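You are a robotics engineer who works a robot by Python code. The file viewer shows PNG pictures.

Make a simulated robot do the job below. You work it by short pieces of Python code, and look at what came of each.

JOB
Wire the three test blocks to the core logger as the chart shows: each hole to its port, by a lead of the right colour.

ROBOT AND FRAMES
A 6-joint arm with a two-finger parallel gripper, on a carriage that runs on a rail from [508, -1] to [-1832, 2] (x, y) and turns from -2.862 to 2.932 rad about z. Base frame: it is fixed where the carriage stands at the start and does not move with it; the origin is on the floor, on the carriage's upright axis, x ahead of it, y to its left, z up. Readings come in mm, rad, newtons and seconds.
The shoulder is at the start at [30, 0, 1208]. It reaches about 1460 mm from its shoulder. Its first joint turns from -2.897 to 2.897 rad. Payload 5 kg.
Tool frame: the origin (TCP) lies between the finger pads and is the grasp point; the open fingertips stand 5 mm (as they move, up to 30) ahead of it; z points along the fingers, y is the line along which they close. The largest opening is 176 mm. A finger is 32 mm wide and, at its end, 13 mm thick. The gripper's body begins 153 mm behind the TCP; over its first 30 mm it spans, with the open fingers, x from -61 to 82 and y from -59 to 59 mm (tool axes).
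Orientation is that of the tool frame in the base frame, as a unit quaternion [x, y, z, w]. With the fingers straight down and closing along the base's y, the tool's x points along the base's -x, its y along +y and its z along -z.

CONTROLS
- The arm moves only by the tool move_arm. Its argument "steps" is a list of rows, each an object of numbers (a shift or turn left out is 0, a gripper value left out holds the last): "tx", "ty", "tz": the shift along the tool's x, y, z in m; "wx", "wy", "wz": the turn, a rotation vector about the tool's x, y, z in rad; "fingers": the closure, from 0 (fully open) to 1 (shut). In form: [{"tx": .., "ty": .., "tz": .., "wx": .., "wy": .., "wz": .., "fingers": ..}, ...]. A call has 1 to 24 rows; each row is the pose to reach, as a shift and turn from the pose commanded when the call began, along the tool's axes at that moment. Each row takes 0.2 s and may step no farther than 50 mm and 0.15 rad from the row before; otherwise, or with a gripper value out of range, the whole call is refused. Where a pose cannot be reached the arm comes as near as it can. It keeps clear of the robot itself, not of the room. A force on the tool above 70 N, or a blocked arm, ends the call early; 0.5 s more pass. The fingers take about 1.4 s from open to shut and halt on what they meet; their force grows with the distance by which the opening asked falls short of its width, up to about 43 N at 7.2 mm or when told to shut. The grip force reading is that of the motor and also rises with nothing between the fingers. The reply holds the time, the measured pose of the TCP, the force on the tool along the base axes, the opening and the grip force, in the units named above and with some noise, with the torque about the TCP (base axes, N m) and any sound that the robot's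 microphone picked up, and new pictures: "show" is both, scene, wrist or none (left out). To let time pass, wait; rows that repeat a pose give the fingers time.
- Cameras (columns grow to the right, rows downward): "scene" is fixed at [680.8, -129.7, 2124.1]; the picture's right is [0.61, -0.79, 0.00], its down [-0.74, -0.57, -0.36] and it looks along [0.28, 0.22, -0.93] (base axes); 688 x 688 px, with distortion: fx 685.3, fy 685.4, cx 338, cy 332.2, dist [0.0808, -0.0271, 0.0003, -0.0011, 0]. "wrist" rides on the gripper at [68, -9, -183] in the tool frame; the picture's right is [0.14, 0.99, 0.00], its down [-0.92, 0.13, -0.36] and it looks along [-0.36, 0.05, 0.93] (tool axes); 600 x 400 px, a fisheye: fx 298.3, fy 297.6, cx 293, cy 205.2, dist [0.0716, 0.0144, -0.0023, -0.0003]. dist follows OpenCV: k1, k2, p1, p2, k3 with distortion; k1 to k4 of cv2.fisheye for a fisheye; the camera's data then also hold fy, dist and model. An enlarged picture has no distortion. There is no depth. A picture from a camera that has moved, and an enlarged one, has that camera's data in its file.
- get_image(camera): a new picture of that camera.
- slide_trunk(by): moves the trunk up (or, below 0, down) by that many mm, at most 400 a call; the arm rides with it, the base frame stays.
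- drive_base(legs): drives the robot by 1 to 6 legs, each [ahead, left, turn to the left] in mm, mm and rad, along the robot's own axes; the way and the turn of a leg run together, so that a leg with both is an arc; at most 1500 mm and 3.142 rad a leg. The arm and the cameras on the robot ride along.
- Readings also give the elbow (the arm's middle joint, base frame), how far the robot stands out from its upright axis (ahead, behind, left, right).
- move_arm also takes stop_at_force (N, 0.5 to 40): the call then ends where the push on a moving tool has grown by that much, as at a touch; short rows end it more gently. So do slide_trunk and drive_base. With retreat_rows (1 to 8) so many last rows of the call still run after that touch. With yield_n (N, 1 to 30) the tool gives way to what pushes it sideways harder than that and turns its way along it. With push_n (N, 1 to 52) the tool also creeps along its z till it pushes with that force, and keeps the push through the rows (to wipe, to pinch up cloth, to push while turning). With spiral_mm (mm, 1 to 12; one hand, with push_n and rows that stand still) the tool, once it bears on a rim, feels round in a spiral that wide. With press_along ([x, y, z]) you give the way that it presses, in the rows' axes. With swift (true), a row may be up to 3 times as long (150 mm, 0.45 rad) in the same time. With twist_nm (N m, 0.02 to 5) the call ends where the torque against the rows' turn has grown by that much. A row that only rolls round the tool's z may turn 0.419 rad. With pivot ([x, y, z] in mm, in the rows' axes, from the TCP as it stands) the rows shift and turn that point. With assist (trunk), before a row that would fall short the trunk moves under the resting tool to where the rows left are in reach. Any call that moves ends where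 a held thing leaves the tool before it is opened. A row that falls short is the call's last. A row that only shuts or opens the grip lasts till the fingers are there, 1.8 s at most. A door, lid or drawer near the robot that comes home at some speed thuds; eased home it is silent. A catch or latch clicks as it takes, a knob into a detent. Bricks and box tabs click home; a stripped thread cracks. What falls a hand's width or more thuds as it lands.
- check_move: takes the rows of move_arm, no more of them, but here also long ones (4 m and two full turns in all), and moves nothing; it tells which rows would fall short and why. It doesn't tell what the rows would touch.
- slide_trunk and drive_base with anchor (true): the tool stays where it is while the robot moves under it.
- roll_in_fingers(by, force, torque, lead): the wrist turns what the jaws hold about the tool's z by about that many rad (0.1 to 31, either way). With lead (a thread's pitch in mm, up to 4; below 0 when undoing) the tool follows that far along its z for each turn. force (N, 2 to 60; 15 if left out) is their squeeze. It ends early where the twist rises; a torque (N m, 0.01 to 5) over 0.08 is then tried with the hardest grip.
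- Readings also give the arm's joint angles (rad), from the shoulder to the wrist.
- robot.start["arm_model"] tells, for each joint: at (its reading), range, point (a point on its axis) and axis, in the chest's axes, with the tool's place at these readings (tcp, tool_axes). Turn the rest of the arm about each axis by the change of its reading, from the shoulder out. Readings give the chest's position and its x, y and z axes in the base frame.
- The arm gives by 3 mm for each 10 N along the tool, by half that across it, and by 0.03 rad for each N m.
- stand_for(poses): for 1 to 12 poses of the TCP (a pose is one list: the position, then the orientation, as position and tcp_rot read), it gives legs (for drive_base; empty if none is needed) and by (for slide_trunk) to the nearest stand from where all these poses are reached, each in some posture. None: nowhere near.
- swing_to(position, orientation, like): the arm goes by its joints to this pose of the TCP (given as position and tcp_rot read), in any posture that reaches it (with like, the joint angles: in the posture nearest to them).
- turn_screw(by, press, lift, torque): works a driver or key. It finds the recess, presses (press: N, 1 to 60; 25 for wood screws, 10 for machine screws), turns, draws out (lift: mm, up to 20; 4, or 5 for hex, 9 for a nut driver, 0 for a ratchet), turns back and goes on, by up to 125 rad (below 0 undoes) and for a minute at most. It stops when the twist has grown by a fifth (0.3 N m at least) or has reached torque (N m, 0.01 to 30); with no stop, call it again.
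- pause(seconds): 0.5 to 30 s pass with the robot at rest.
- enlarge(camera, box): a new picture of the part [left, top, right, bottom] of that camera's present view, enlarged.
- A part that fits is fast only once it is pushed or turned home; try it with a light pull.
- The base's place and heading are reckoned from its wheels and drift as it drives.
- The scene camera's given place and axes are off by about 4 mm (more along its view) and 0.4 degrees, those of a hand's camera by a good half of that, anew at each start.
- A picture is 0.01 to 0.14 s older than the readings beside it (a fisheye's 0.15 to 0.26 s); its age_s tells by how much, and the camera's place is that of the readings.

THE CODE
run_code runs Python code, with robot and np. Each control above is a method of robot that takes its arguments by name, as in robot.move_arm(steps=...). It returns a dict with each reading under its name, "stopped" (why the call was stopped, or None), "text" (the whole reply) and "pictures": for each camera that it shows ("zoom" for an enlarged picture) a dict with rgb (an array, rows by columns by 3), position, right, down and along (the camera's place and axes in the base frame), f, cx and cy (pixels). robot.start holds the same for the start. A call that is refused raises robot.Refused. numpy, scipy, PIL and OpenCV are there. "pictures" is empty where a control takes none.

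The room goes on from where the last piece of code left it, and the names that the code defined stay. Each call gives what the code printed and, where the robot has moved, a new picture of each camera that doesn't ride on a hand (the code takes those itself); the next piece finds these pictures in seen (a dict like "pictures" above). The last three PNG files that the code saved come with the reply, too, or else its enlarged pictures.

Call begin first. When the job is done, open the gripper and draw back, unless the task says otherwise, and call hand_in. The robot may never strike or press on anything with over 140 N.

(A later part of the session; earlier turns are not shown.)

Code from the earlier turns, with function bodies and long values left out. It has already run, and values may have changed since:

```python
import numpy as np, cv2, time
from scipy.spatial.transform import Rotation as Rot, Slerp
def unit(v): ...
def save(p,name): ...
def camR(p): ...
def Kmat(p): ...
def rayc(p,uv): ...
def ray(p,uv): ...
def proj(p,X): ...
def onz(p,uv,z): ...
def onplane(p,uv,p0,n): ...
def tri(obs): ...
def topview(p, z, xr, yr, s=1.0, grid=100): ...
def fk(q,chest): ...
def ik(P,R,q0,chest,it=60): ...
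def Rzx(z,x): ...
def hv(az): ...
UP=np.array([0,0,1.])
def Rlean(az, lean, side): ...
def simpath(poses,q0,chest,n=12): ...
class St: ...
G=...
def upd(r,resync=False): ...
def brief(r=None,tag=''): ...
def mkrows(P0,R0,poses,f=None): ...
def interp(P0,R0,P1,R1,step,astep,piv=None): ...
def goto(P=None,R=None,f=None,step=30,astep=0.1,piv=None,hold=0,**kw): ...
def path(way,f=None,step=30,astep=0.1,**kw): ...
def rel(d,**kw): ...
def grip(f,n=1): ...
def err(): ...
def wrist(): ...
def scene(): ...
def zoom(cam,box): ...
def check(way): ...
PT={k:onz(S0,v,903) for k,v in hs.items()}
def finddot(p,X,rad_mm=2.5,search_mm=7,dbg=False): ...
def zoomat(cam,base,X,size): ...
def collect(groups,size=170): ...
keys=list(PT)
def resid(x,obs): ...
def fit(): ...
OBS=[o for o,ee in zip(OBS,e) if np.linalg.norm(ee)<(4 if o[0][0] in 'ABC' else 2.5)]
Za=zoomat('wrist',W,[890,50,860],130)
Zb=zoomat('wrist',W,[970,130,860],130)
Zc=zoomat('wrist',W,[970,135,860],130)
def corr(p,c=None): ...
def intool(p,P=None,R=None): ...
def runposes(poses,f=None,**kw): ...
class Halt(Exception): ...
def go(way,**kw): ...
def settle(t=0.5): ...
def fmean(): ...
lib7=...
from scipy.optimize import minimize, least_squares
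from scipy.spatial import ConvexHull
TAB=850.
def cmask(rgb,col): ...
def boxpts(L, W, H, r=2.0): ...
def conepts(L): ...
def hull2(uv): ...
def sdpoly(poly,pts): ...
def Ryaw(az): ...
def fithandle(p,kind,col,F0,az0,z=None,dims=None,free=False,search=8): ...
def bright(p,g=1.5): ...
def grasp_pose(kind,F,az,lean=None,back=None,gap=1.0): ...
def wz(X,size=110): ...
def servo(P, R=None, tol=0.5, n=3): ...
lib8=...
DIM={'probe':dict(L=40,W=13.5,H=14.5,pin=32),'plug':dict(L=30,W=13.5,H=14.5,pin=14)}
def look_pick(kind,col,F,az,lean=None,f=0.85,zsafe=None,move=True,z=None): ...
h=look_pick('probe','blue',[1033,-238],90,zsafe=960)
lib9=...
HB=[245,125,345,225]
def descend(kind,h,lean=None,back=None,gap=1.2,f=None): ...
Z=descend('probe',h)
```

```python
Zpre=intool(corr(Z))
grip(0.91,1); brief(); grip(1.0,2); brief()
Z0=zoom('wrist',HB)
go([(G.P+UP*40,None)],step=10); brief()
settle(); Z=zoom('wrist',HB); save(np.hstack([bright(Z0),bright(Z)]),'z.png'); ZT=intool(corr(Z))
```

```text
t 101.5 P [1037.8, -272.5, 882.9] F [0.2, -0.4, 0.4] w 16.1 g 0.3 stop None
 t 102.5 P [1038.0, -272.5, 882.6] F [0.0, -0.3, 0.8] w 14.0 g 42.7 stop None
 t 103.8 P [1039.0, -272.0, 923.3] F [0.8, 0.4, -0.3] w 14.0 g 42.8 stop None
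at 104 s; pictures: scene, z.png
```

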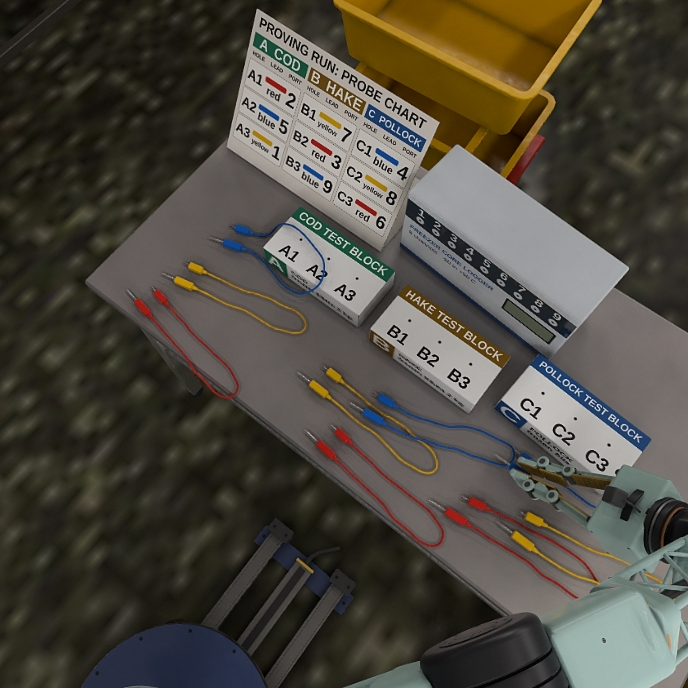

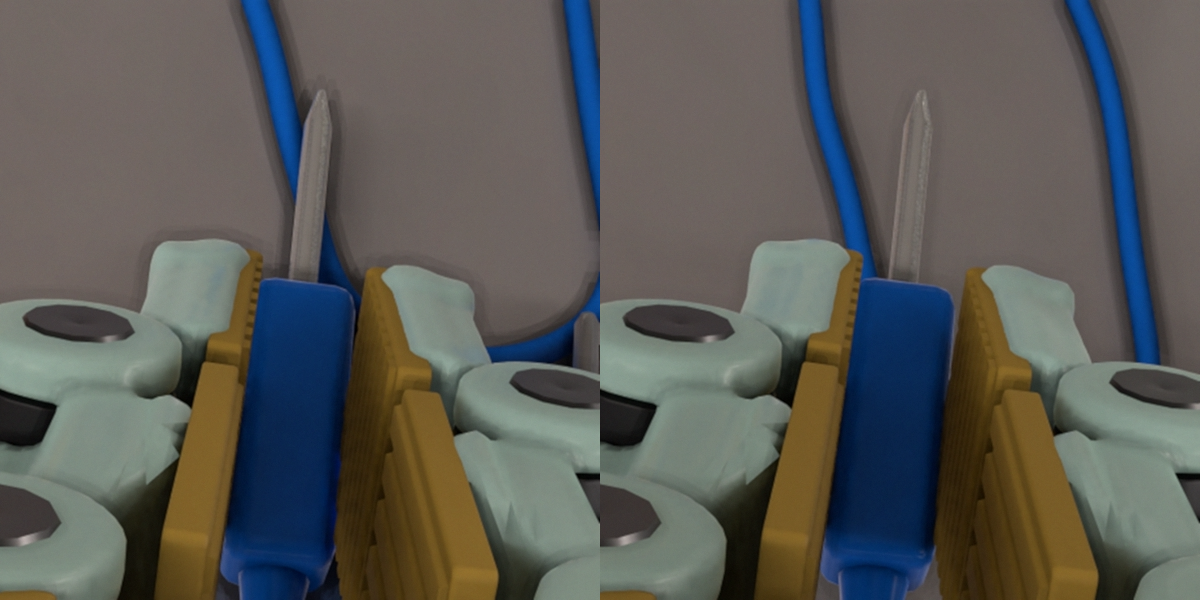

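```python
a_=unit([1,0,1]);n_=unit([1,0,-1]);c_=np.array([-16,0,29.])
def dec(X): return np.array([(X-c_)@a_,X[1],(X-c_)@n_])
for nm,uv,hh in [('tip',(321,90),6),('pinbase',(304,281),6),('front top L',(264,279),12),('front top R',(352,288),12),('rear top L',(230,538),12),('rear top R',(334,552),12)]:
    X=onplane(ZT,uv,c_+hh*n_,n_); print(nm,X,dec(X))
TIP=onplane(ZT,(321,90),c_+6*n_,n_)
def ins_pose(hole,haz,height,tip=None,lean=45):
    tip=TIP if tip is None else tip
    R=Rlean(haz,lean,-1); return PT[hole]+UP*height-R@tip,R
for haz in(-90,-70,-50,-30,20,40):
    P,R=ins_pose('C1',haz,15)
    w=[(G.P+[0,0,70],None),([1060,-230,1010],Rlean(90,0,1)),([1080,-220,1030],Rlean(-90,45,-1)),(P+UP*15,R),(P,R)]
    print(haz,check(w),P)
```

```text
tip [29.92 -1.47 66.43] [58.94 -1.47  6.  ]
pinbase [ 7.88 -0.78 44.4 ] [27.78 -0.78  6.  ]
front top L [ 9.21 -6.24 37.24] [23.65 -6.24 12.  ]
front top R [ 9.57  5.21 37.6 ] [24.16  5.21 12.  ]
rear top L [-16.52  -6.4   11.51] [-12.73  -6.4   12.  ]
rear top R [-16.52   6.28  11.5 ] [-12.74   6.28  12.  ]
-90 True [1179.84 -185.94  998.93]
-70 True [1170.92 -187.    998.93]
-50 True [1162.9  -191.04  998.93]
-30 True [1156.74 -197.58  998.93]
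CHECK FAIL margins [ 2.3   1.1   0.6  -1.99  0.51 -1.29] err 9.549569493273299e-06 minJ5 0.16357182606473822 end [ 0.4   0.66  0.    1.8  -4.81  0.51  4.24  0.  ]
20 False [1153.6  -219.21  998.93]
CHECK FAIL margins [ 2.3   1.1   0.59 -2.31  0.51 -1.31] err 9.549569493273299e-06 minJ5 0.1676707986740175 end [ 0.47  0.74  0.    1.61 -5.16  0.8   4.29  0.  ]
40 False [1157.64 -227.23  998.93]
at 104 s; pictures: none, as the robot has not moved
```

```python
P,R=ins_pose('C1',-70,12)
go([(G.P+[0,0,50],None),([1060,-235,1010],Rlean(90,0,1)),([1110,-200,1025],Rlean(-85,45,-1)),(P+UP*15,R),(P,R)],step=20,astep=0.08)
settle(); servo(P,R); brief()
W=wrist(); save(bright(W,1.2),'w.png')
Z=corr(zoom('wrist',[245,95,345,195])); save(bright(Z),'z.png')
print(proj(Z,PT['C1']),proj(Z,G.Pm+G.Rm@TIP),finddot(Z,PT['C1'],dbg=True))
```

```text
t 112.9 P [1172.8, -188.2, 993.7] F [-0.2, -1.4, -0.7] w 14.0 g 42.6 stop None
[313.21 220.38] [315.56 283.06] (np.float64(1.4533660393708334), array([322.78, 218.06]), np.float64(17.08474602633454))
at 113 s; pictures: scene, w.png, z.png
```

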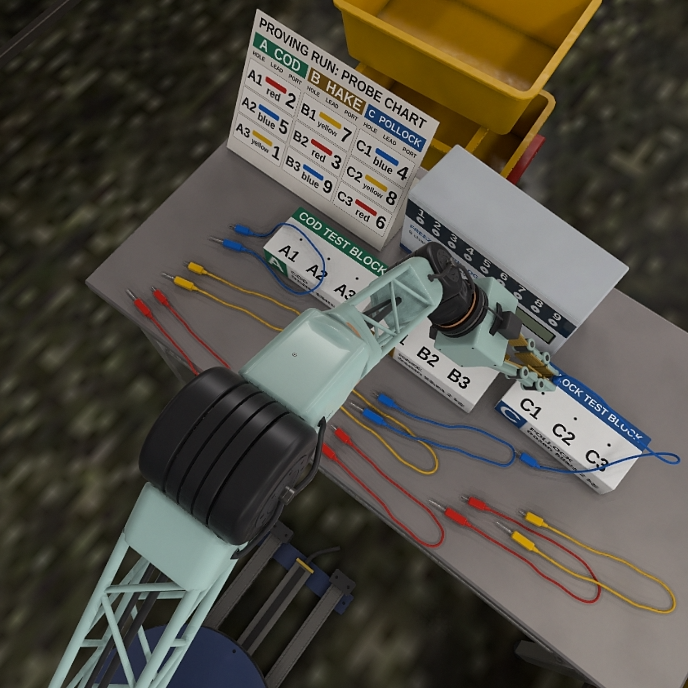

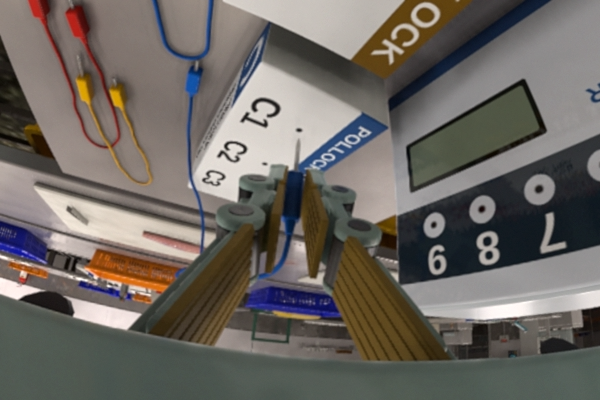

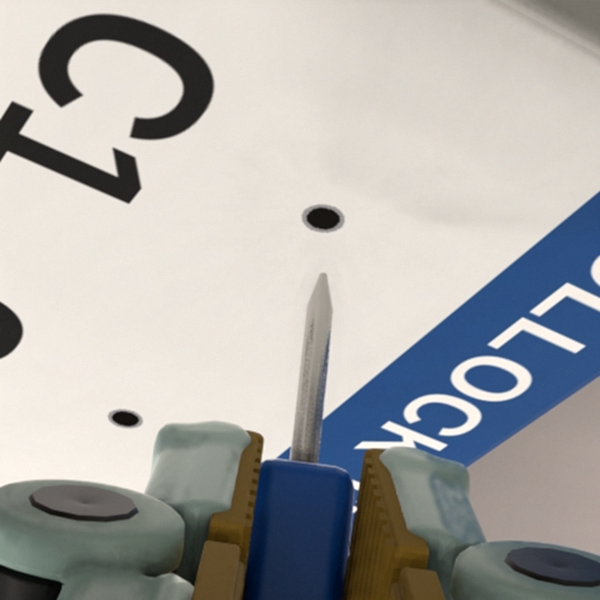

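```python
for q in(ZT,Zpre,intool(Z),intool(corr(W))): print(q['position'],np.round(q['along'],4).tolist(),np.round(q['right'],4).tolist(),q['f'],q['cx'],q['cy'])
settle(); brief(); Z2=corr(zoom('wrist',HB)); q=intool(Z2); print(q['position'],np.round(q['along'],4).tolist(),q['f'],q['cx'],q['cy']); save(Z2,'z.png')
S=scene(); Zs=zoom('scene',[480,330,688,538]); save(bright(Zs),'s.png')
```

```text
[  64.99  -10.68 -182.11] [-0.3542, 0.0489, 0.9339] [0.1428, 0.9898, 0.0023] 1741.9 287.8 482.7
[  66.86   -9.71 -183.03] [-0.3535, 0.045, 0.9344] [0.1377, 0.9905, 0.0044] 1741.9 287.8 482.7
[  66.4   -10.15 -185.42] [-0.3532, 0.0475, 0.9343] [0.139, 0.9903, 0.0022] 1699.9 287.7 658.3
[  66.17   -9.8  -185.33] [-0.3522, 0.0464, 0.9348] [0.1393, 0.9902, 0.0033] 298.3 293.0 205.2
 t 114.3 P [1172.7, -188.0, 993.9] F [-0.4, -0.3, 0.0] w 14.0 g 43.1 stop None
[  66.28   -9.68 -185.32] [-0.3527, 0.0454, 0.9346] 1741.9 287.8 482.7
at 114 s; pictures: scene, z.png, s.png
```

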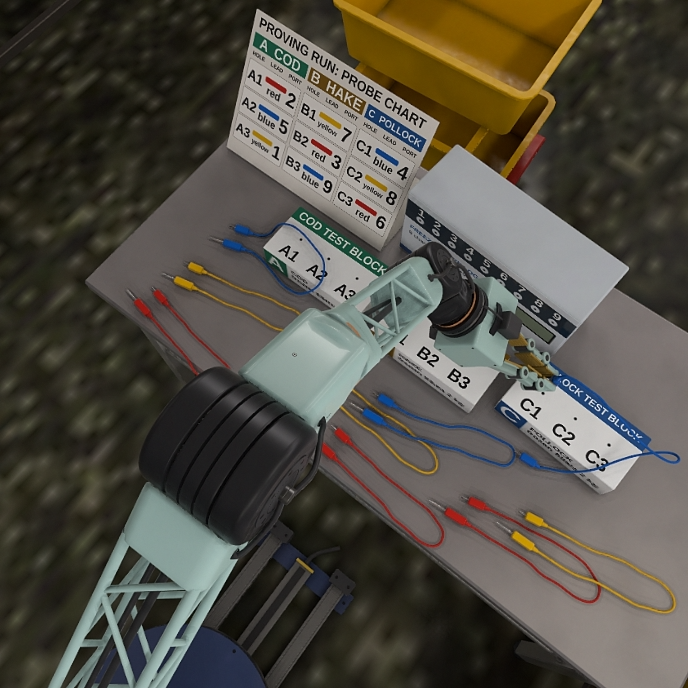

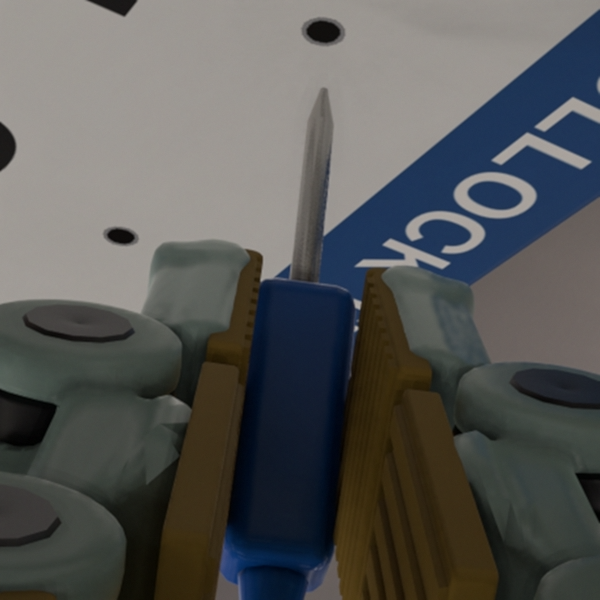

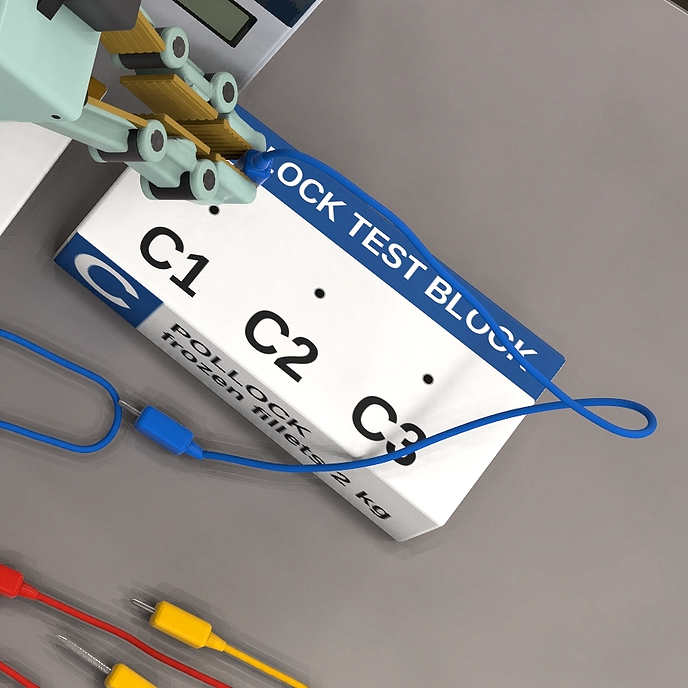

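```python
ts=[intool(o[1],o[3],o[4]) for o in OBS]
seenp=set()
for o,t in zip(OBS,ts):
    if tuple(o[3]) in seenp: continue
    seenp.add(tuple(o[3])); print(o[3],t['position'],np.round(t['along'],4).tolist(),np.round(t['right'],4).tolist())
CP0=np.mean([t['position'] for t in ts],0); CR0=Rot.from_matrix([camR(t) for t in ts]).mean().as_matrix()
def fromtcp(p,P,R):
    q=dict(p); q['position']=P+R@CP0; q['right'],q['down'],q['along']=(R@CR0).T; return q
OBS0=OBS; PT0=dict(PT)
OBS=[(k,fromtcp(p,P,R),uv,P,R) for k,p,uv,P,R in OBS0]
s2,e2=fit(); OBS=OBS0
```

```text
[1061.3   -1.3 1149.6] [  67.41   -7.56 -183.69] [-0.3595, 0.0499, 0.9318] [0.1373, 0.9905, -0.0001]
[1151.3   77.2 1060.8] [  68.47   -7.94 -184.09] [-0.3583, 0.0498, 0.9323] [0.1387, 0.9903, 0.0004]
[1151.5  -99.6 1059.4] [  67.82   -9.74 -183.87] [-0.3566, 0.0502, 0.9329] [0.1383, 0.9904, -0.0004]
[1120.8 -280.6 1018.7] [  67.95   -8.4  -184.5 ] [-0.3591, 0.0513, 0.9319] [0.1386, 0.9904, -0.0011]
[1098.8 -240.1 1021.3] [  67.42   -7.87 -182.77] [-0.3579, 0.0471, 0.9326] [0.1363, 0.9907, 0.0023]
[1100.8 -101.6 1040.9] [  67.61   -7.13 -181.59] [-0.3584, 0.0491, 0.9323] [0.1383, 0.9904, 0.001]
[1099.1   59.5 1041.5] [  66.96   -8.11 -182.19] [-0.3573, 0.0505, 0.9326] [0.1378, 0.9905, -0.0008]
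[1099.4  269.4 1022.5] [  67.64   -8.18 -181.42] [-0.3611, 0.0487, 0.9313] [0.137, 0.9906, 0.0013]
[1081.9  329.9 1041.9] [  68.42   -9.33 -183.15] [-0.3602, 0.0509, 0.9315] [0.1363, 0.9907, -0.0014]
[1100.5  199.4 1041.7] [  66.91   -8.06 -183.14] [-0.3573, 0.0497, 0.9327] [0.1366, 0.9906, -0.0005]
[1129.2   -2.7 1021.5] [  67.4    -9.21 -182.65] [-0.3591, 0.0516, 0.9319] [0.1398, 0.9902, -0.001]
cam [-1.15  1.76 -0.94] [-0.   -0.12 -0.  ] rms 0.3079145963827375
A1 [1158.56  334.71  915.62] 1
A2 [1158.47  264.44  916.74] 4
A3 [1158.6   194.29  916.92] 4
B1 [1148.58   61.21  917.1 ] 5
B2 [1147.35   -8.5   917.33] 4
B3 [1145.9   -78.11  917.9 ] 4
C1 [1177.15 -210.5   920.35] 3
C2 [1174.96 -282.68  915.87] 4
C3 [1169.34 -352.09  916.71] 3
1 [1293.6   150.32 1000.68] 2
2 [1289.3   112.14 1001.27] 2
3 [1285.49   74.22 1001.53] 4
4 [1282.42   36.17 1001.52] 5
5 [1278.57   -1.47 1001.66] 10
6 [1275.29  -39.29 1001.69] 9
7 [1272.02  -77.07 1001.74] 7
8 [1268.26 -114.46 1002.  ] 6
9 [1264.64 -152.1  1002.26] 8
at 114 s; pictures: none, as the robot has not moved
```

```python
MP=CP0+CR0@s2.x[:3]; MR=CR0@Rot.from_rotvec(s2.x[3:6]).as_matrix(); print(MP,MR.T)
for k,Xx in zip(keys,s2.x[6:].reshape(-1,3)): PT[k]=Xx.copy()
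lib10=r'''
def tcam(p):
    q=dict(p); q['position']=MP.copy(); q['right'],q['down'],q['along']=MR.T; return q
def corr(p,P=None,R=None):
    P=G.Pm if P is None else P; R=G.Rm if R is None else R
    q=dict(p); q['position']=P+R@MP; q['right'],q['down'],q['along']=(R@MR).T; return q
def wz(X,size=110):
    W=corr(wrist()); return corr(zoomat('wrist',W,X,size)),W
'''
open('lib.py','a').write(lib10); exec(lib10)
q=tcam(Z2)
for uv in[(262,254),(367,271)]: print(onplane(q,uv,np.array([0,0,29.]),[0,0,1]))
for nm,uv,hh in [('tip',(324,88),6),('pinbase',(307,282),6),('rear top L',(230,538),12),('rear top R',(334,552),12)]:
    X=onplane(q,uv,c_+hh*n_,n_); print(nm,X,dec(X))
TIP=onplane(q,(324,88),c_+6*n_,n_)
Zw=corr(Z2); d=finddot(Zw,PT['C1']); print(d,onz(Zw,d,916),G.Pm+G.Rm@TIP)
rel([-6,0,0]); r=goto(G.P+[0,0,-18],step=1,stop_at_force=3); brief(); settle(); print(fmean(), G.Pm+G.Rm@TIP)
Z=corr(zoom('wrist',HB)); save(bright(Z),'z.png')
```

```text
[  66.3    -9.36 -184.79] [[ 0.14  0.99  0.  ]
 [-0.92  0.13 -0.36]
 [-0.36  0.05  0.93]]
[13.98 -5.74 29.  ]
[13.63  7.62 29.  ]
tip [29.92  0.45 66.43] [58.93  0.45  6.  ]
pinbase [ 7.35  1.03 43.87] [27.03  1.03  6.  ]
rear top L [-17.18  -5.25  10.85] [-13.66  -5.25  12.  ]
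rear top R [-17.24   7.58  10.79] [-13.76   7.58  12.  ]
[322.89  31.22] [1181.27 -212.31  916.  ] [1182.26 -212.04  925.79]
   >> ["stopped in row 15: the force on the tool changed by as much as was asked; the commanded pose now lies on the row's line, as far along as the tool got"]
STOPPED: stopped in row 15: the force on the tool changed by as much as was asked; the commanded pose now lies on the row's line, as far along as the tool got
 t 118.3 P [1164.8, -186.7, 983.6] F [0.0, 0.1, 1.4] w 14.0 g 42.8 stop stopped in row 15: the force on the tool changed by as much as was asked; the commanded pose now lies on the row's line, as far along as the tool got
[-0.4  -0.08  0.17] [1174.39 -210.79  915.43]
at 119 s; pictures: scene, z.png
```

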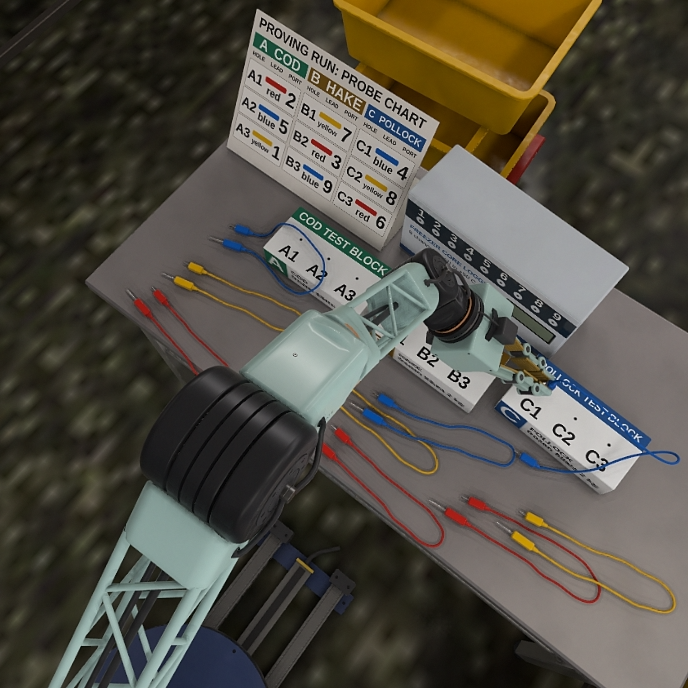

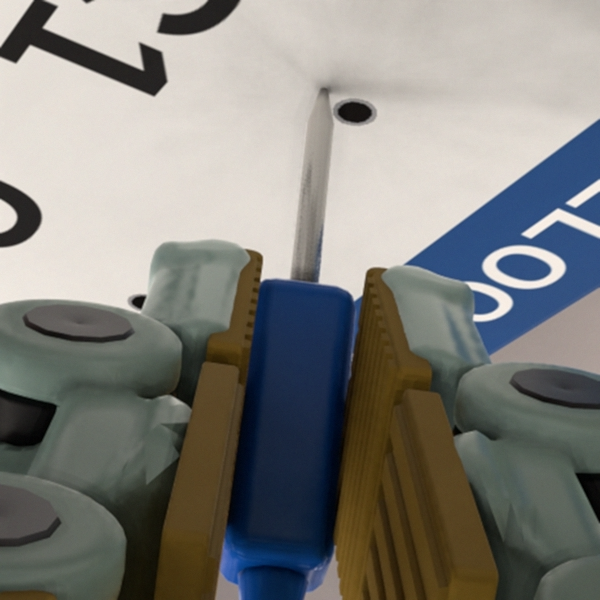

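```python
MP[1]-=1.0
TIP=onplane(tcam(Z2),(324,88),c_+6*n_,n_); print(TIP)
lib11=r'''
BZ=915.3
def tipw(): return G.Pm+G.Rm@TIP
def aim_hole(k,height=5,n=4,tol=0.45):
    for i in range(n):
        settle(); Z=corr(zoom('wrist',HB)); X=PT[k].copy(); X[2]=BZ
        d=finddot(Z,X,search_mm=6)
        if d is None: save(bright(Z),'z.png'); raise Halt('hole not seen')
        H=onz(Z,d,BZ); PT[k]=H; e=H+UP*height-tipw(); print(' aim',k,H,'e',e)
        if np.linalg.norm(e[:2])<tol and abs(e[2])<1.5: break
        if i==n-1: break
        r=goto(G.P+e*0.85,hold=1)
    im=bright(Z,1.1); u=proj(Z,tipw()); cv2.circle(im,(int(round(u[0])),int(round(u[1]))),4,(255,0,255),1); save(im,'z.png')
    return e
def feed(dirv,total,step=3,flim=8,ref=None):
    dirv=unit(dirv); done=0
    while done<total-1e-6:
        s=min(step,total-done); done+=s
        r=goto(G.P+dirv*s,step=1.5,stop_at_force=flim,hold=3)
        F=fmean() if 'mean force' in r['text'] else np.array(r['contact_force'])
        print('  depth %.1f'%((tipw()-ref)@dirv),'off',(tipw()-ref)-dirv*((tipw()-ref)@dirv),'F',F)
        if r['stopped'] or -F@dirv>flim: break
    return r
'''
open('lib.py','a').write(lib11); exec(lib11)
rel([0,0,5]); PT['C1']=np.array([1180.5,-212,915.3])
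aim_hole('C1')
feed(-UP,20,step=4,flim=6,ref=PT['C1'])
Z=corr(zoom('wrist',HB)); save(bright(Z,1.1),'z2.png')
```

```text
[29.92 -0.55 66.43]
 aim C1 [1179.04 -214.42  915.3 ] e [ 6.13 -2.71  0.15]
 aim C1 [1180.47 -212.72  915.3 ] e [1.15 0.16 0.61]
 aim C1 [1180.01 -214.    915.3 ] e [ 0.5  -1.29 -0.05]
 aim C1 [1178.86 -213.8   915.3 ] e [-0.94  1.11  0.55]
  depth -3.0 off [ 1.74 -0.57  0.  ] F [ 0.08  0.11 -0.23]
  depth 2.8 off [ 0.5 -0.6  0. ] F [-1.5   2.04  0.21]
  depth 6.0 off [ 0.81 -0.47  0.  ] F [-1.58  2.8   1.82]
  depth 10.3 off [-0.12  0.1   0.  ] F [-2.17  2.99  1.06]
  depth 13.1 off [0.41 0.13 0.  ] F [-1.95  2.88  2.82]
at 130 s; pictures: scene, z.png, z2.png
```

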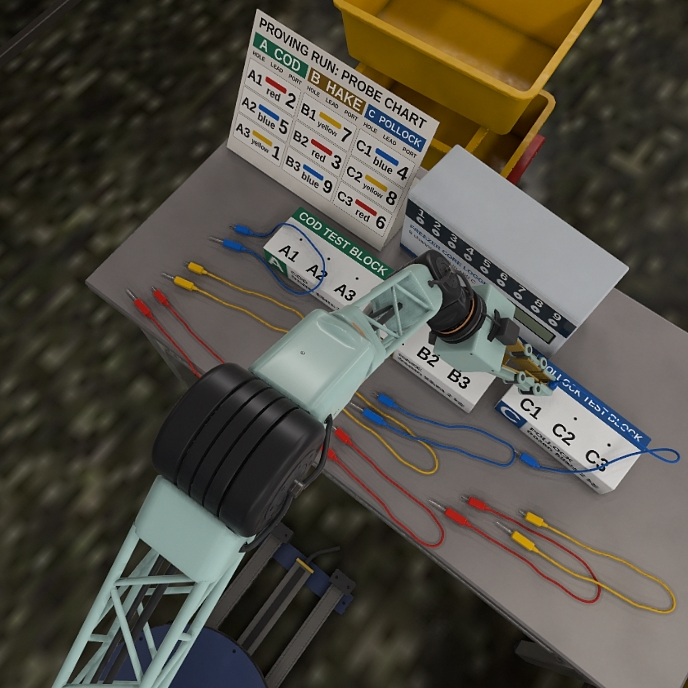

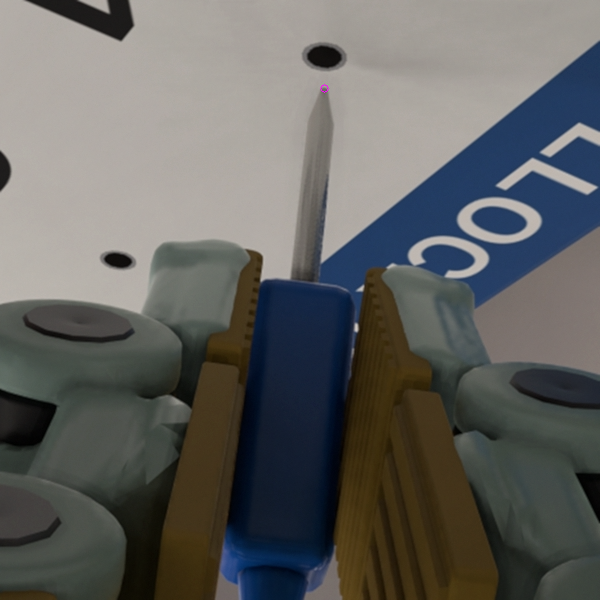

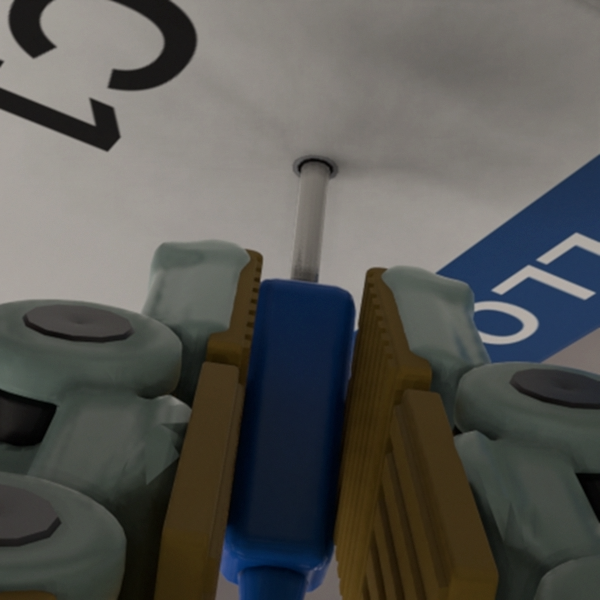

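```python
lib12=r'''
def feed(dirv,total,step=3,flim=8,ref=None,relief=0.2):
    dirv=unit(dirv); done=0; F=fmean() if 'mean force' in G.last['text'] else np.zeros(3)
    while done<total-1e-6:
        s=min(step,total-done); done+=s
        Fl=F-dirv*(F@dirv); dl=Fl*relief if np.linalg.norm(Fl)>1 else 0*Fl
        if np.linalg.norm(dl)>1.2: dl*=1.2/np.linalg.norm(dl)
        r=goto(G.P+dirv*s+dl,step=1.5,stop_at_force=flim,hold=3)
        F=fmean() if 'mean force' in r['text'] else np.array(r['contact_force'])
        print('  depth %.1f'%((tipw()-ref)@dirv),'off',(tipw()-ref)-dirv*((tipw()-ref)@dirv),'F',F)
        if r['stopped'] or -F@dirv>flim: break
    return r
'''
open('lib.py','a').write(lib12); exec(lib12)
r=feed(-UP,24,step=2,flim=12,ref=PT['C1'])
Z=corr(zoom('wrist',HB)); save(bright(Z,1.3),'z2.png')
```

```text
depth 14.7 off [0.43 0.64 0.  ] F [-1.01  2.96  1.52]
  depth 18.2 off [ 1.05 -0.34  0.  ] F [-0.31  0.74  2.11]
  depth 18.7 off [ 1.04 -0.21  0.  ] F [-1.54  2.14  3.82]
  depth 21.1 off [ 0.23 -0.04  0.  ] F [-0.04  0.24  5.34]
  depth 21.7 off [-0.16 -0.61  0.  ] F [-0.88  0.3   8.15]
  depth 23.4 off [ 0.51 -0.27  0.  ] F [-0.93  1.05  6.63]
  depth 26.1 off [ 1.04 -0.31  0.  ] F [-0.03 -0.63  6.41]
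  depth 27.4 off [ 0.76 -0.69  0.  ] F [ 0.48 -1.04  7.01]
  depth 30.6 off [0.06 0.11 0.  ] F [ 0.14 -1.13  6.78]
   >> ['heard: snap']
  depth 32.0 off [ 0.13 -0.54  0.  ] F [-1.43  0.81  6.67]
  depth 33.7 off [0.46 0.51 0.  ] F [-0.57 -0.4   8.08]
  depth 33.6 off [0.53 0.4  0.  ] F [-0.9  -1.34 12.77]
at 144 s; pictures: scene, z2.png
```

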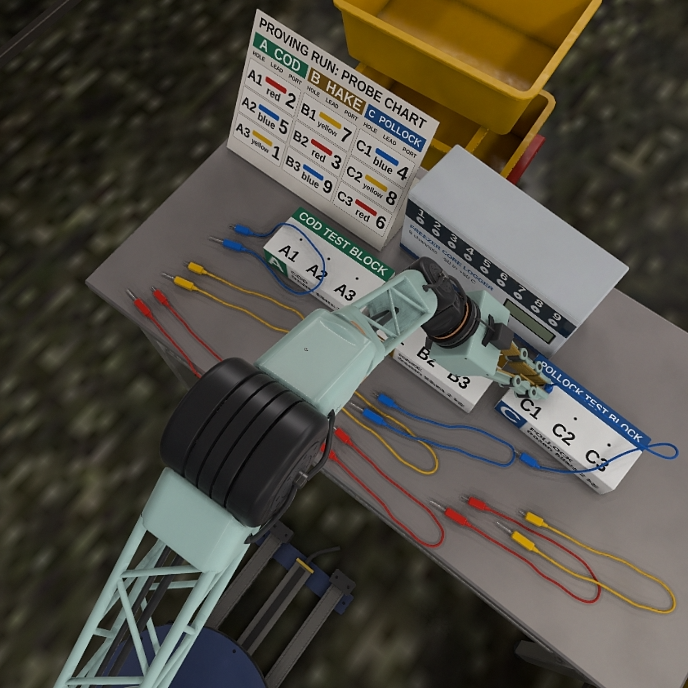

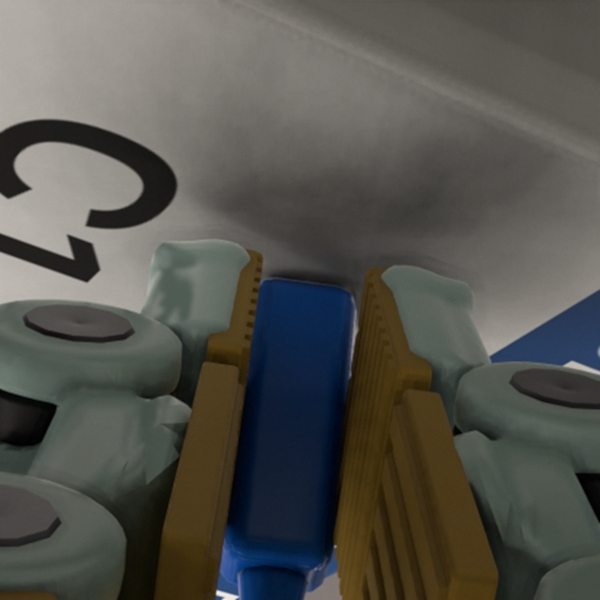

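```python
lib13=r'''
def pulltest(dirv,ref,target=3.0):
    dirv=unit(dirv); settle(); d0=(tipw()-ref)@dirv
    for i in range(8):
        Fa=fmean()@dirv   # >0: the part holds the tool back
        if Fa>target*0.75: break
        if d0-(tipw()-ref)@dirv>2.5: print('  pull: it comes out!'); return False
        s=np.clip((target-Fa)*0.25,0.4,2.0)
        goto(G.P-dirv*s,hold=3)
        print('  pull depth %.1f'%((tipw()-ref)@dirv),'F',fmean())
    Fa=fmean()@dirv
    goto(G.P+dirv*max(0,Fa+3)*0.3,hold=3); print('  rest depth %.1f'%((tipw()-ref)@dirv),'F',fmean())
    return True
'''
open('lib.py','a').write(lib13); exec(lib13)
goto(G.P-UP*1.5,hold=3); print(fmean(),(tipw()-PT['C1']))
pulltest(-UP,PT['C1'])
grip(0.84,2); brief()
Z=zoom('wrist',HB)
go([(G.P-G.R[:,2]*45,None)],step=10); go([(G.P-G.R[:,2]*40+UP*30,None)],step=20)
settle(); Z2,W=wz(PT['C1']+UP*20,120); save(np.hstack([bright(Z,1.3),bright(Z2,1.3)]),'z.png'); save(W,'w.png')
Zs=zoom('scene',[480,330,688,538]); save(Zs,'s.png')
```

```text
[-0.73 -1.69 14.84] [  0.36   0.35 -33.6 ]
  pull depth 33.6 F [-1.88  0.13 11.25]
  pull depth 33.7 F [-0.76 -0.83  6.08]
  pull depth 33.6 F [-0.23 -1.    1.15]
  pull depth 33.6 F [-0.16 -0.32 -2.1 ]
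  pull depth 33.5 F [-0.19 -0.3  -3.18]
  rest depth 33.6 F [ 0.44 -1.27  1.74]
 t 151.9 P [1170.9, -187.6, 948.2] F [0.2, 0.2, 0.6] w 27.7 g 0.2 stop None
at 155 s; pictures: scene, z.png, w.png, s.png
```

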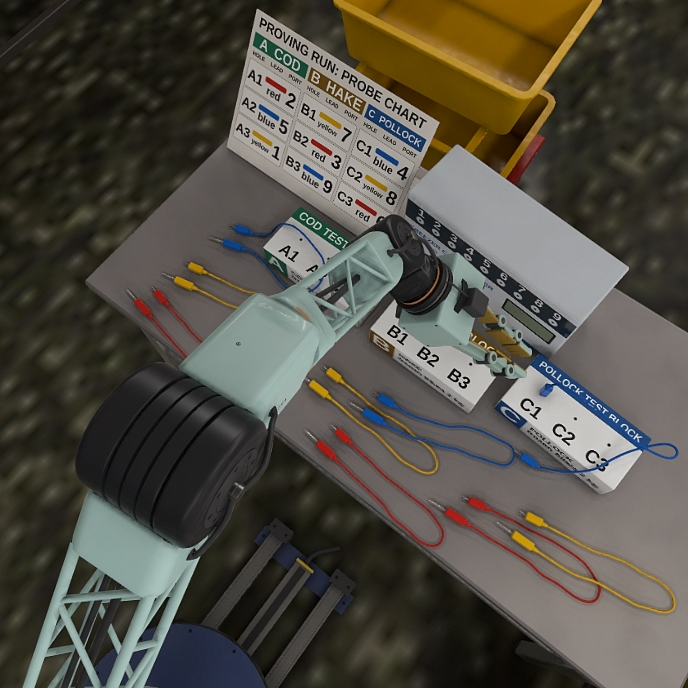

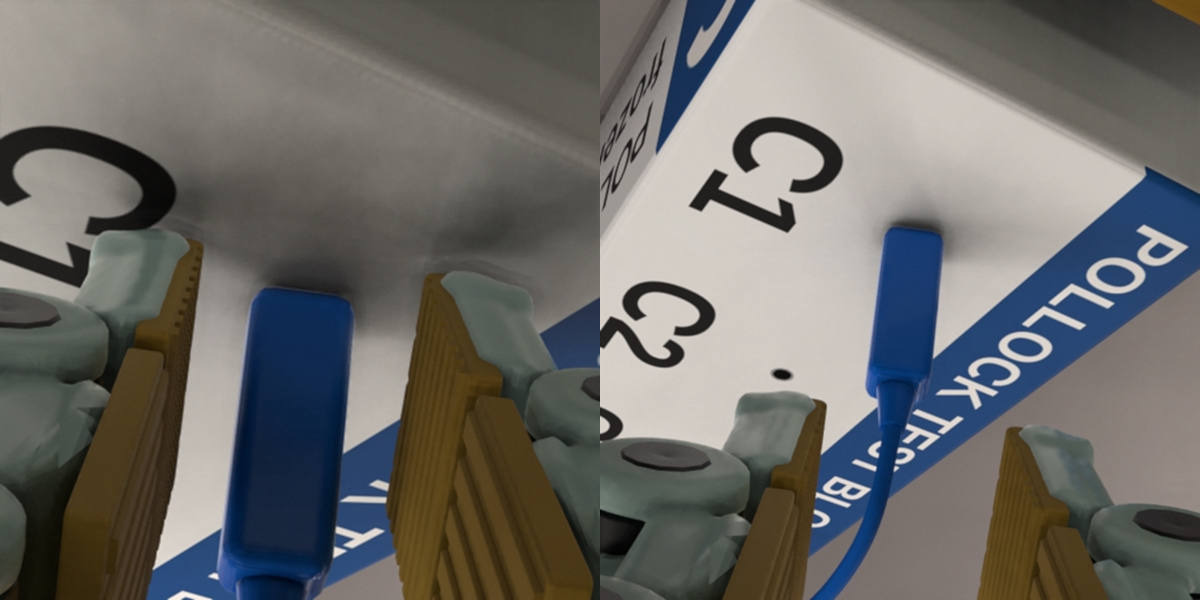

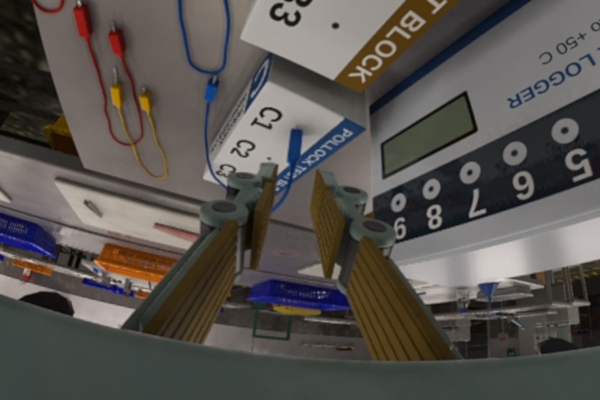

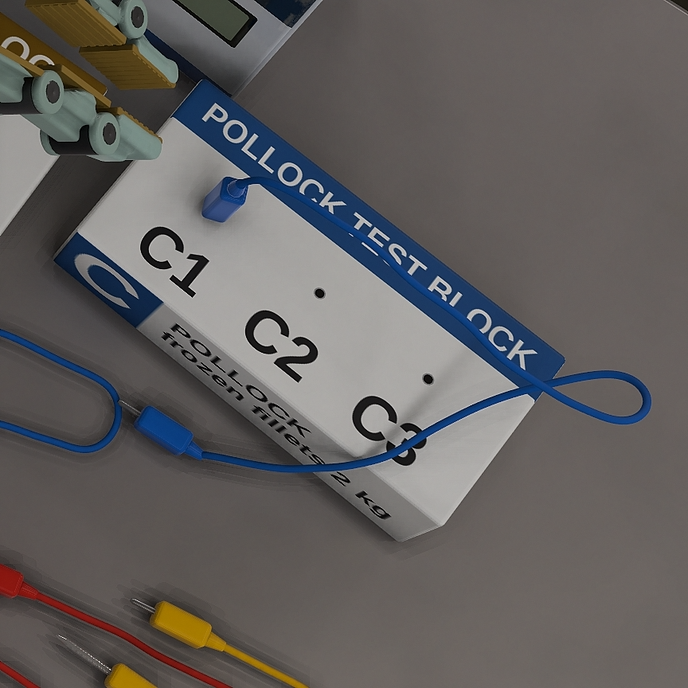

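```python
go([(G.P+UP*70,None),([1040,-220,1100],Rlean(90,0,1))])
h=look_pick('probe','yellow',[953,-310],90,zsafe=1020,f=0.87)
```

```text
fit [ 949.71 -310.46  857.25] 92.1 fill 0.978
at 163 s; pictures: scene, z.png, w.png
```

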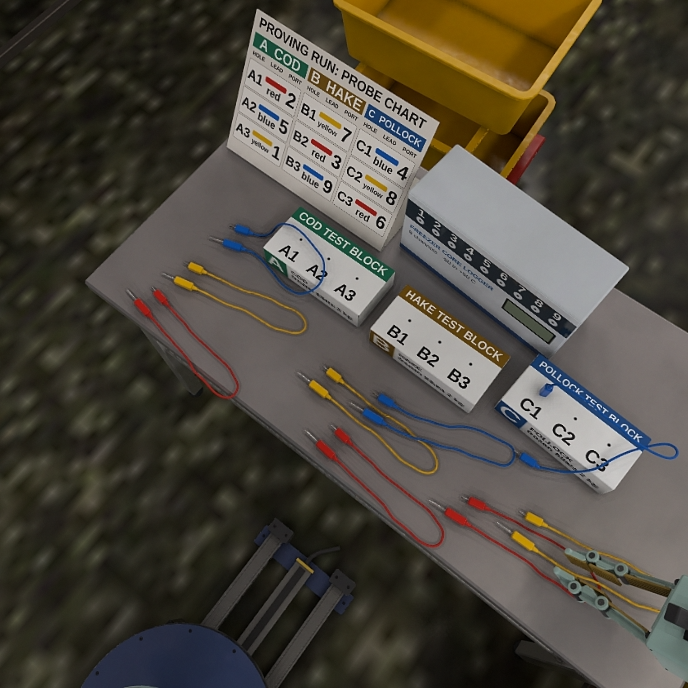

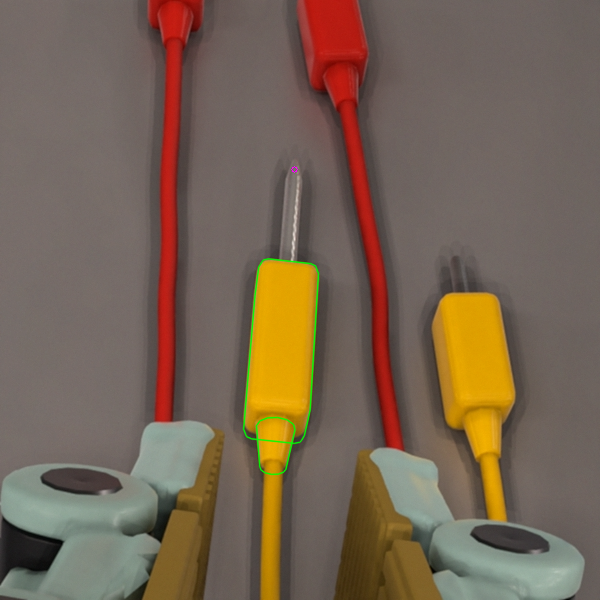

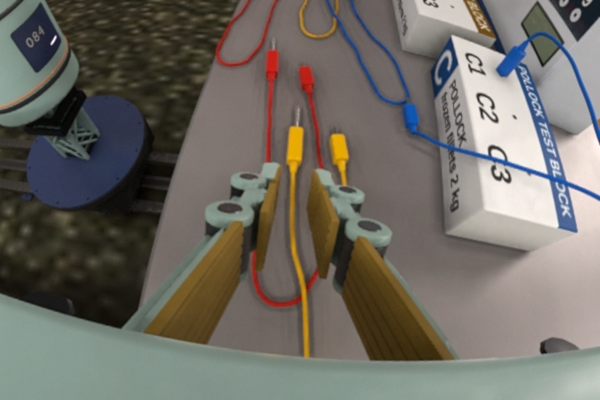

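```python
DIM['probe'].update(L=39.5,W=14,H=13,pin=34); DIM['plug'].update(L=29.5,W=14,H=13,pin=14)
Z=descend('probe',h,f=0.88,back=28)
```

```text
at grasp, residual [-0.4   1.07 -0.08] F [-0.4, 0.0, 1.3]
at 169 s; pictures: scene, z.png
```

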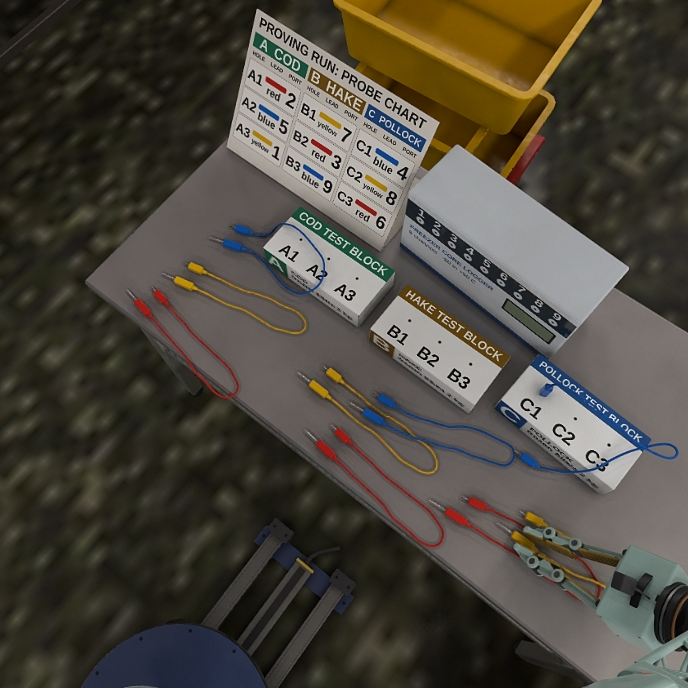

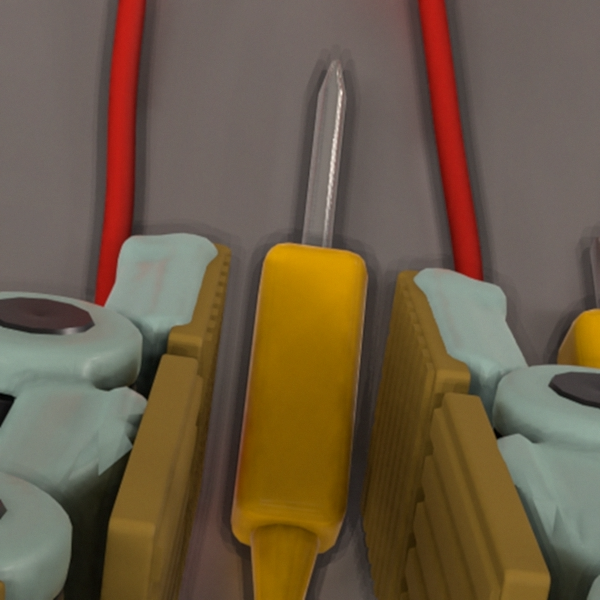

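```python
lib14=r'''
a_=unit([1,0,1]);n_=unit([1,0,-1]);c_=np.array([-16,0,29.])
def dec(X): return np.array([(X-c_)@a_,X[1],(X-c_)@n_])
def front_row(Z,col,c0=300,c1=322):
    m=cmask(Z['rgb'],col)[:,c0:c1].all(1)
    run=np.convolve(m,np.ones(60),'valid')>=59
    return int(np.argmax(run)) if run.any() else None
def close_lift(up=40):
    grip(0.91,1); grip(1.0,2); brief(tag='closed')
    G.zgrasp=G.Pm.copy(); G.Rgrasp=G.Rm.copy()
    Z0=zoom('wrist',HB)
    go([(G.P+UP*up,None)],step=10); brief(tag='lifted')
    settle(); Z=zoom('wrist',HB); im=np.hstack([bright(Z0,1.3),bright(Z,1.3)]); save(im,'z.png')
    return Z
'''
open('lib.py','a').write(lib14); exec(lib14)
print(front_row(Z,'yellow'))
goto(G.P+hv(h['az'])*3,hold=1); brief()
Z=close_lift(); print(front_row(Z,'yellow'))
```

```text
247
 t 169.1 P [951.0, -345.6, 882.0] F [0.3, -0.5, 0.7] w 20.9 g 0.2 stop None
closed t 170.6 P [951.0, -345.7, 881.8] F [0.5, -0.2, 0.2] w 13.8 g 42.9 stop None
lifted t 171.8 P [951.9, -346.1, 922.3] F [0.3, 0.8, -0.3] w 13.8 g 42.7 stop None
264
at 172 s; pictures: scene, z.png
```

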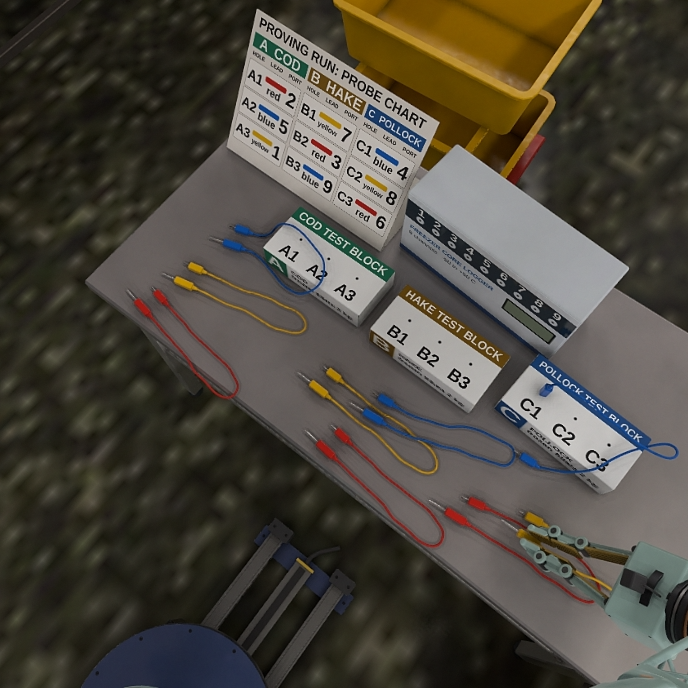

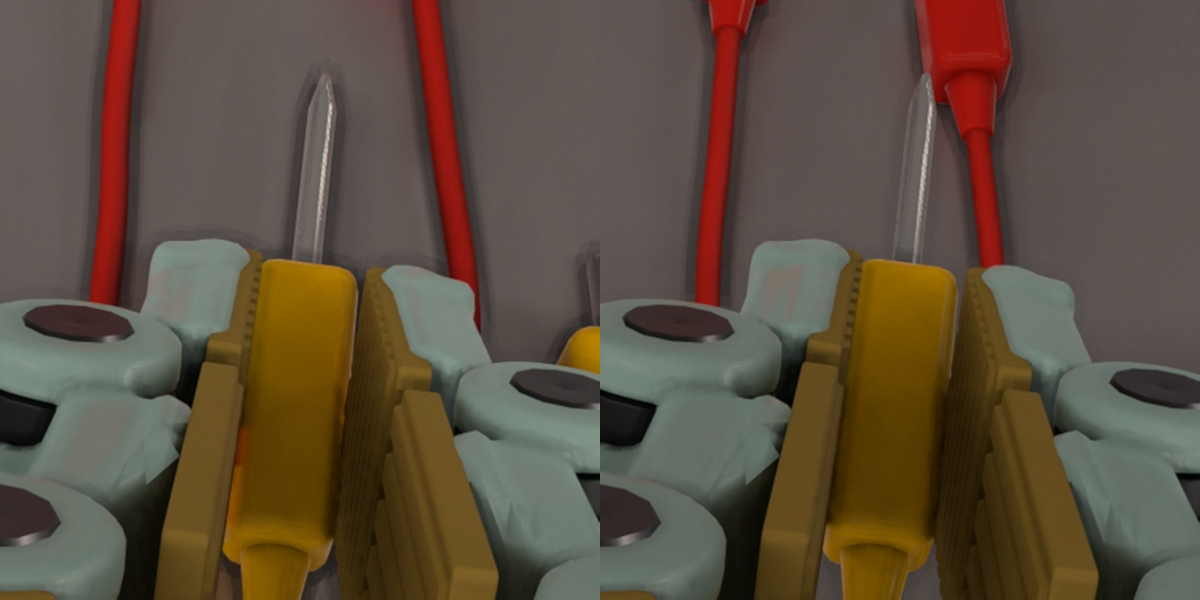

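```python
lib15=r'''
def set_tip(Z,uv):
    global TIP
    c=G.zgrasp+G.Rgrasp@c_; hh=856.8-c[2]
    TIP=onplane(tcam(Z),uv,c_+hh*n_,n_); print('TIP',TIP,dec(TIP)); return TIP
def ins_pose(hole,haz,height,lean=45):
    R=Rlean(haz,lean,-1); X=PT[hole].copy(); X[2]=BZ
    return X+UP*height-R@TIP,R
def carry_probe(hole,haz,mid=None,front=45,zc=1010):
    P,R=ins_pose(hole,haz,10); P0=G.P.copy(); az=G.h['az']
    A=P+[-front,0,20]
    M1=P0*0.7+A*0.3; M1[2]=zc; M2=P0*0.25+A*0.75; M2[2]=zc+10
    w=[(P0+UP*40,None),(M1,Rlean(az,0,1)),(M2,Rlean((az-180)*0.7+haz*0.3,45,-1)),(A,R),(P+UP*8,R),(P,R)]
    go(w,step=20,astep=0.08); settle(); brief()
    W=wrist(); save(W,'w.png')
'''
open('lib.py','a').write(lib15); exec(lib15)
set_tip(Z,(326,73))
carry_probe('C2',-48)
aim_hole('C2',n=1)
```

```text
TIP [31.92 -0.54 67.25] [60.93 -0.54  6.84]
 t 180.5 P [1159.7, -263.8, 995.5] F [0.3, -0.7, -0.1] w 13.8 g 42.3 stop None
 aim C2 [1175.78 -284.12  915.3 ] e [-0.31 -1.27 -5.15]
at 181 s; pictures: scene, w.png, z.png
```

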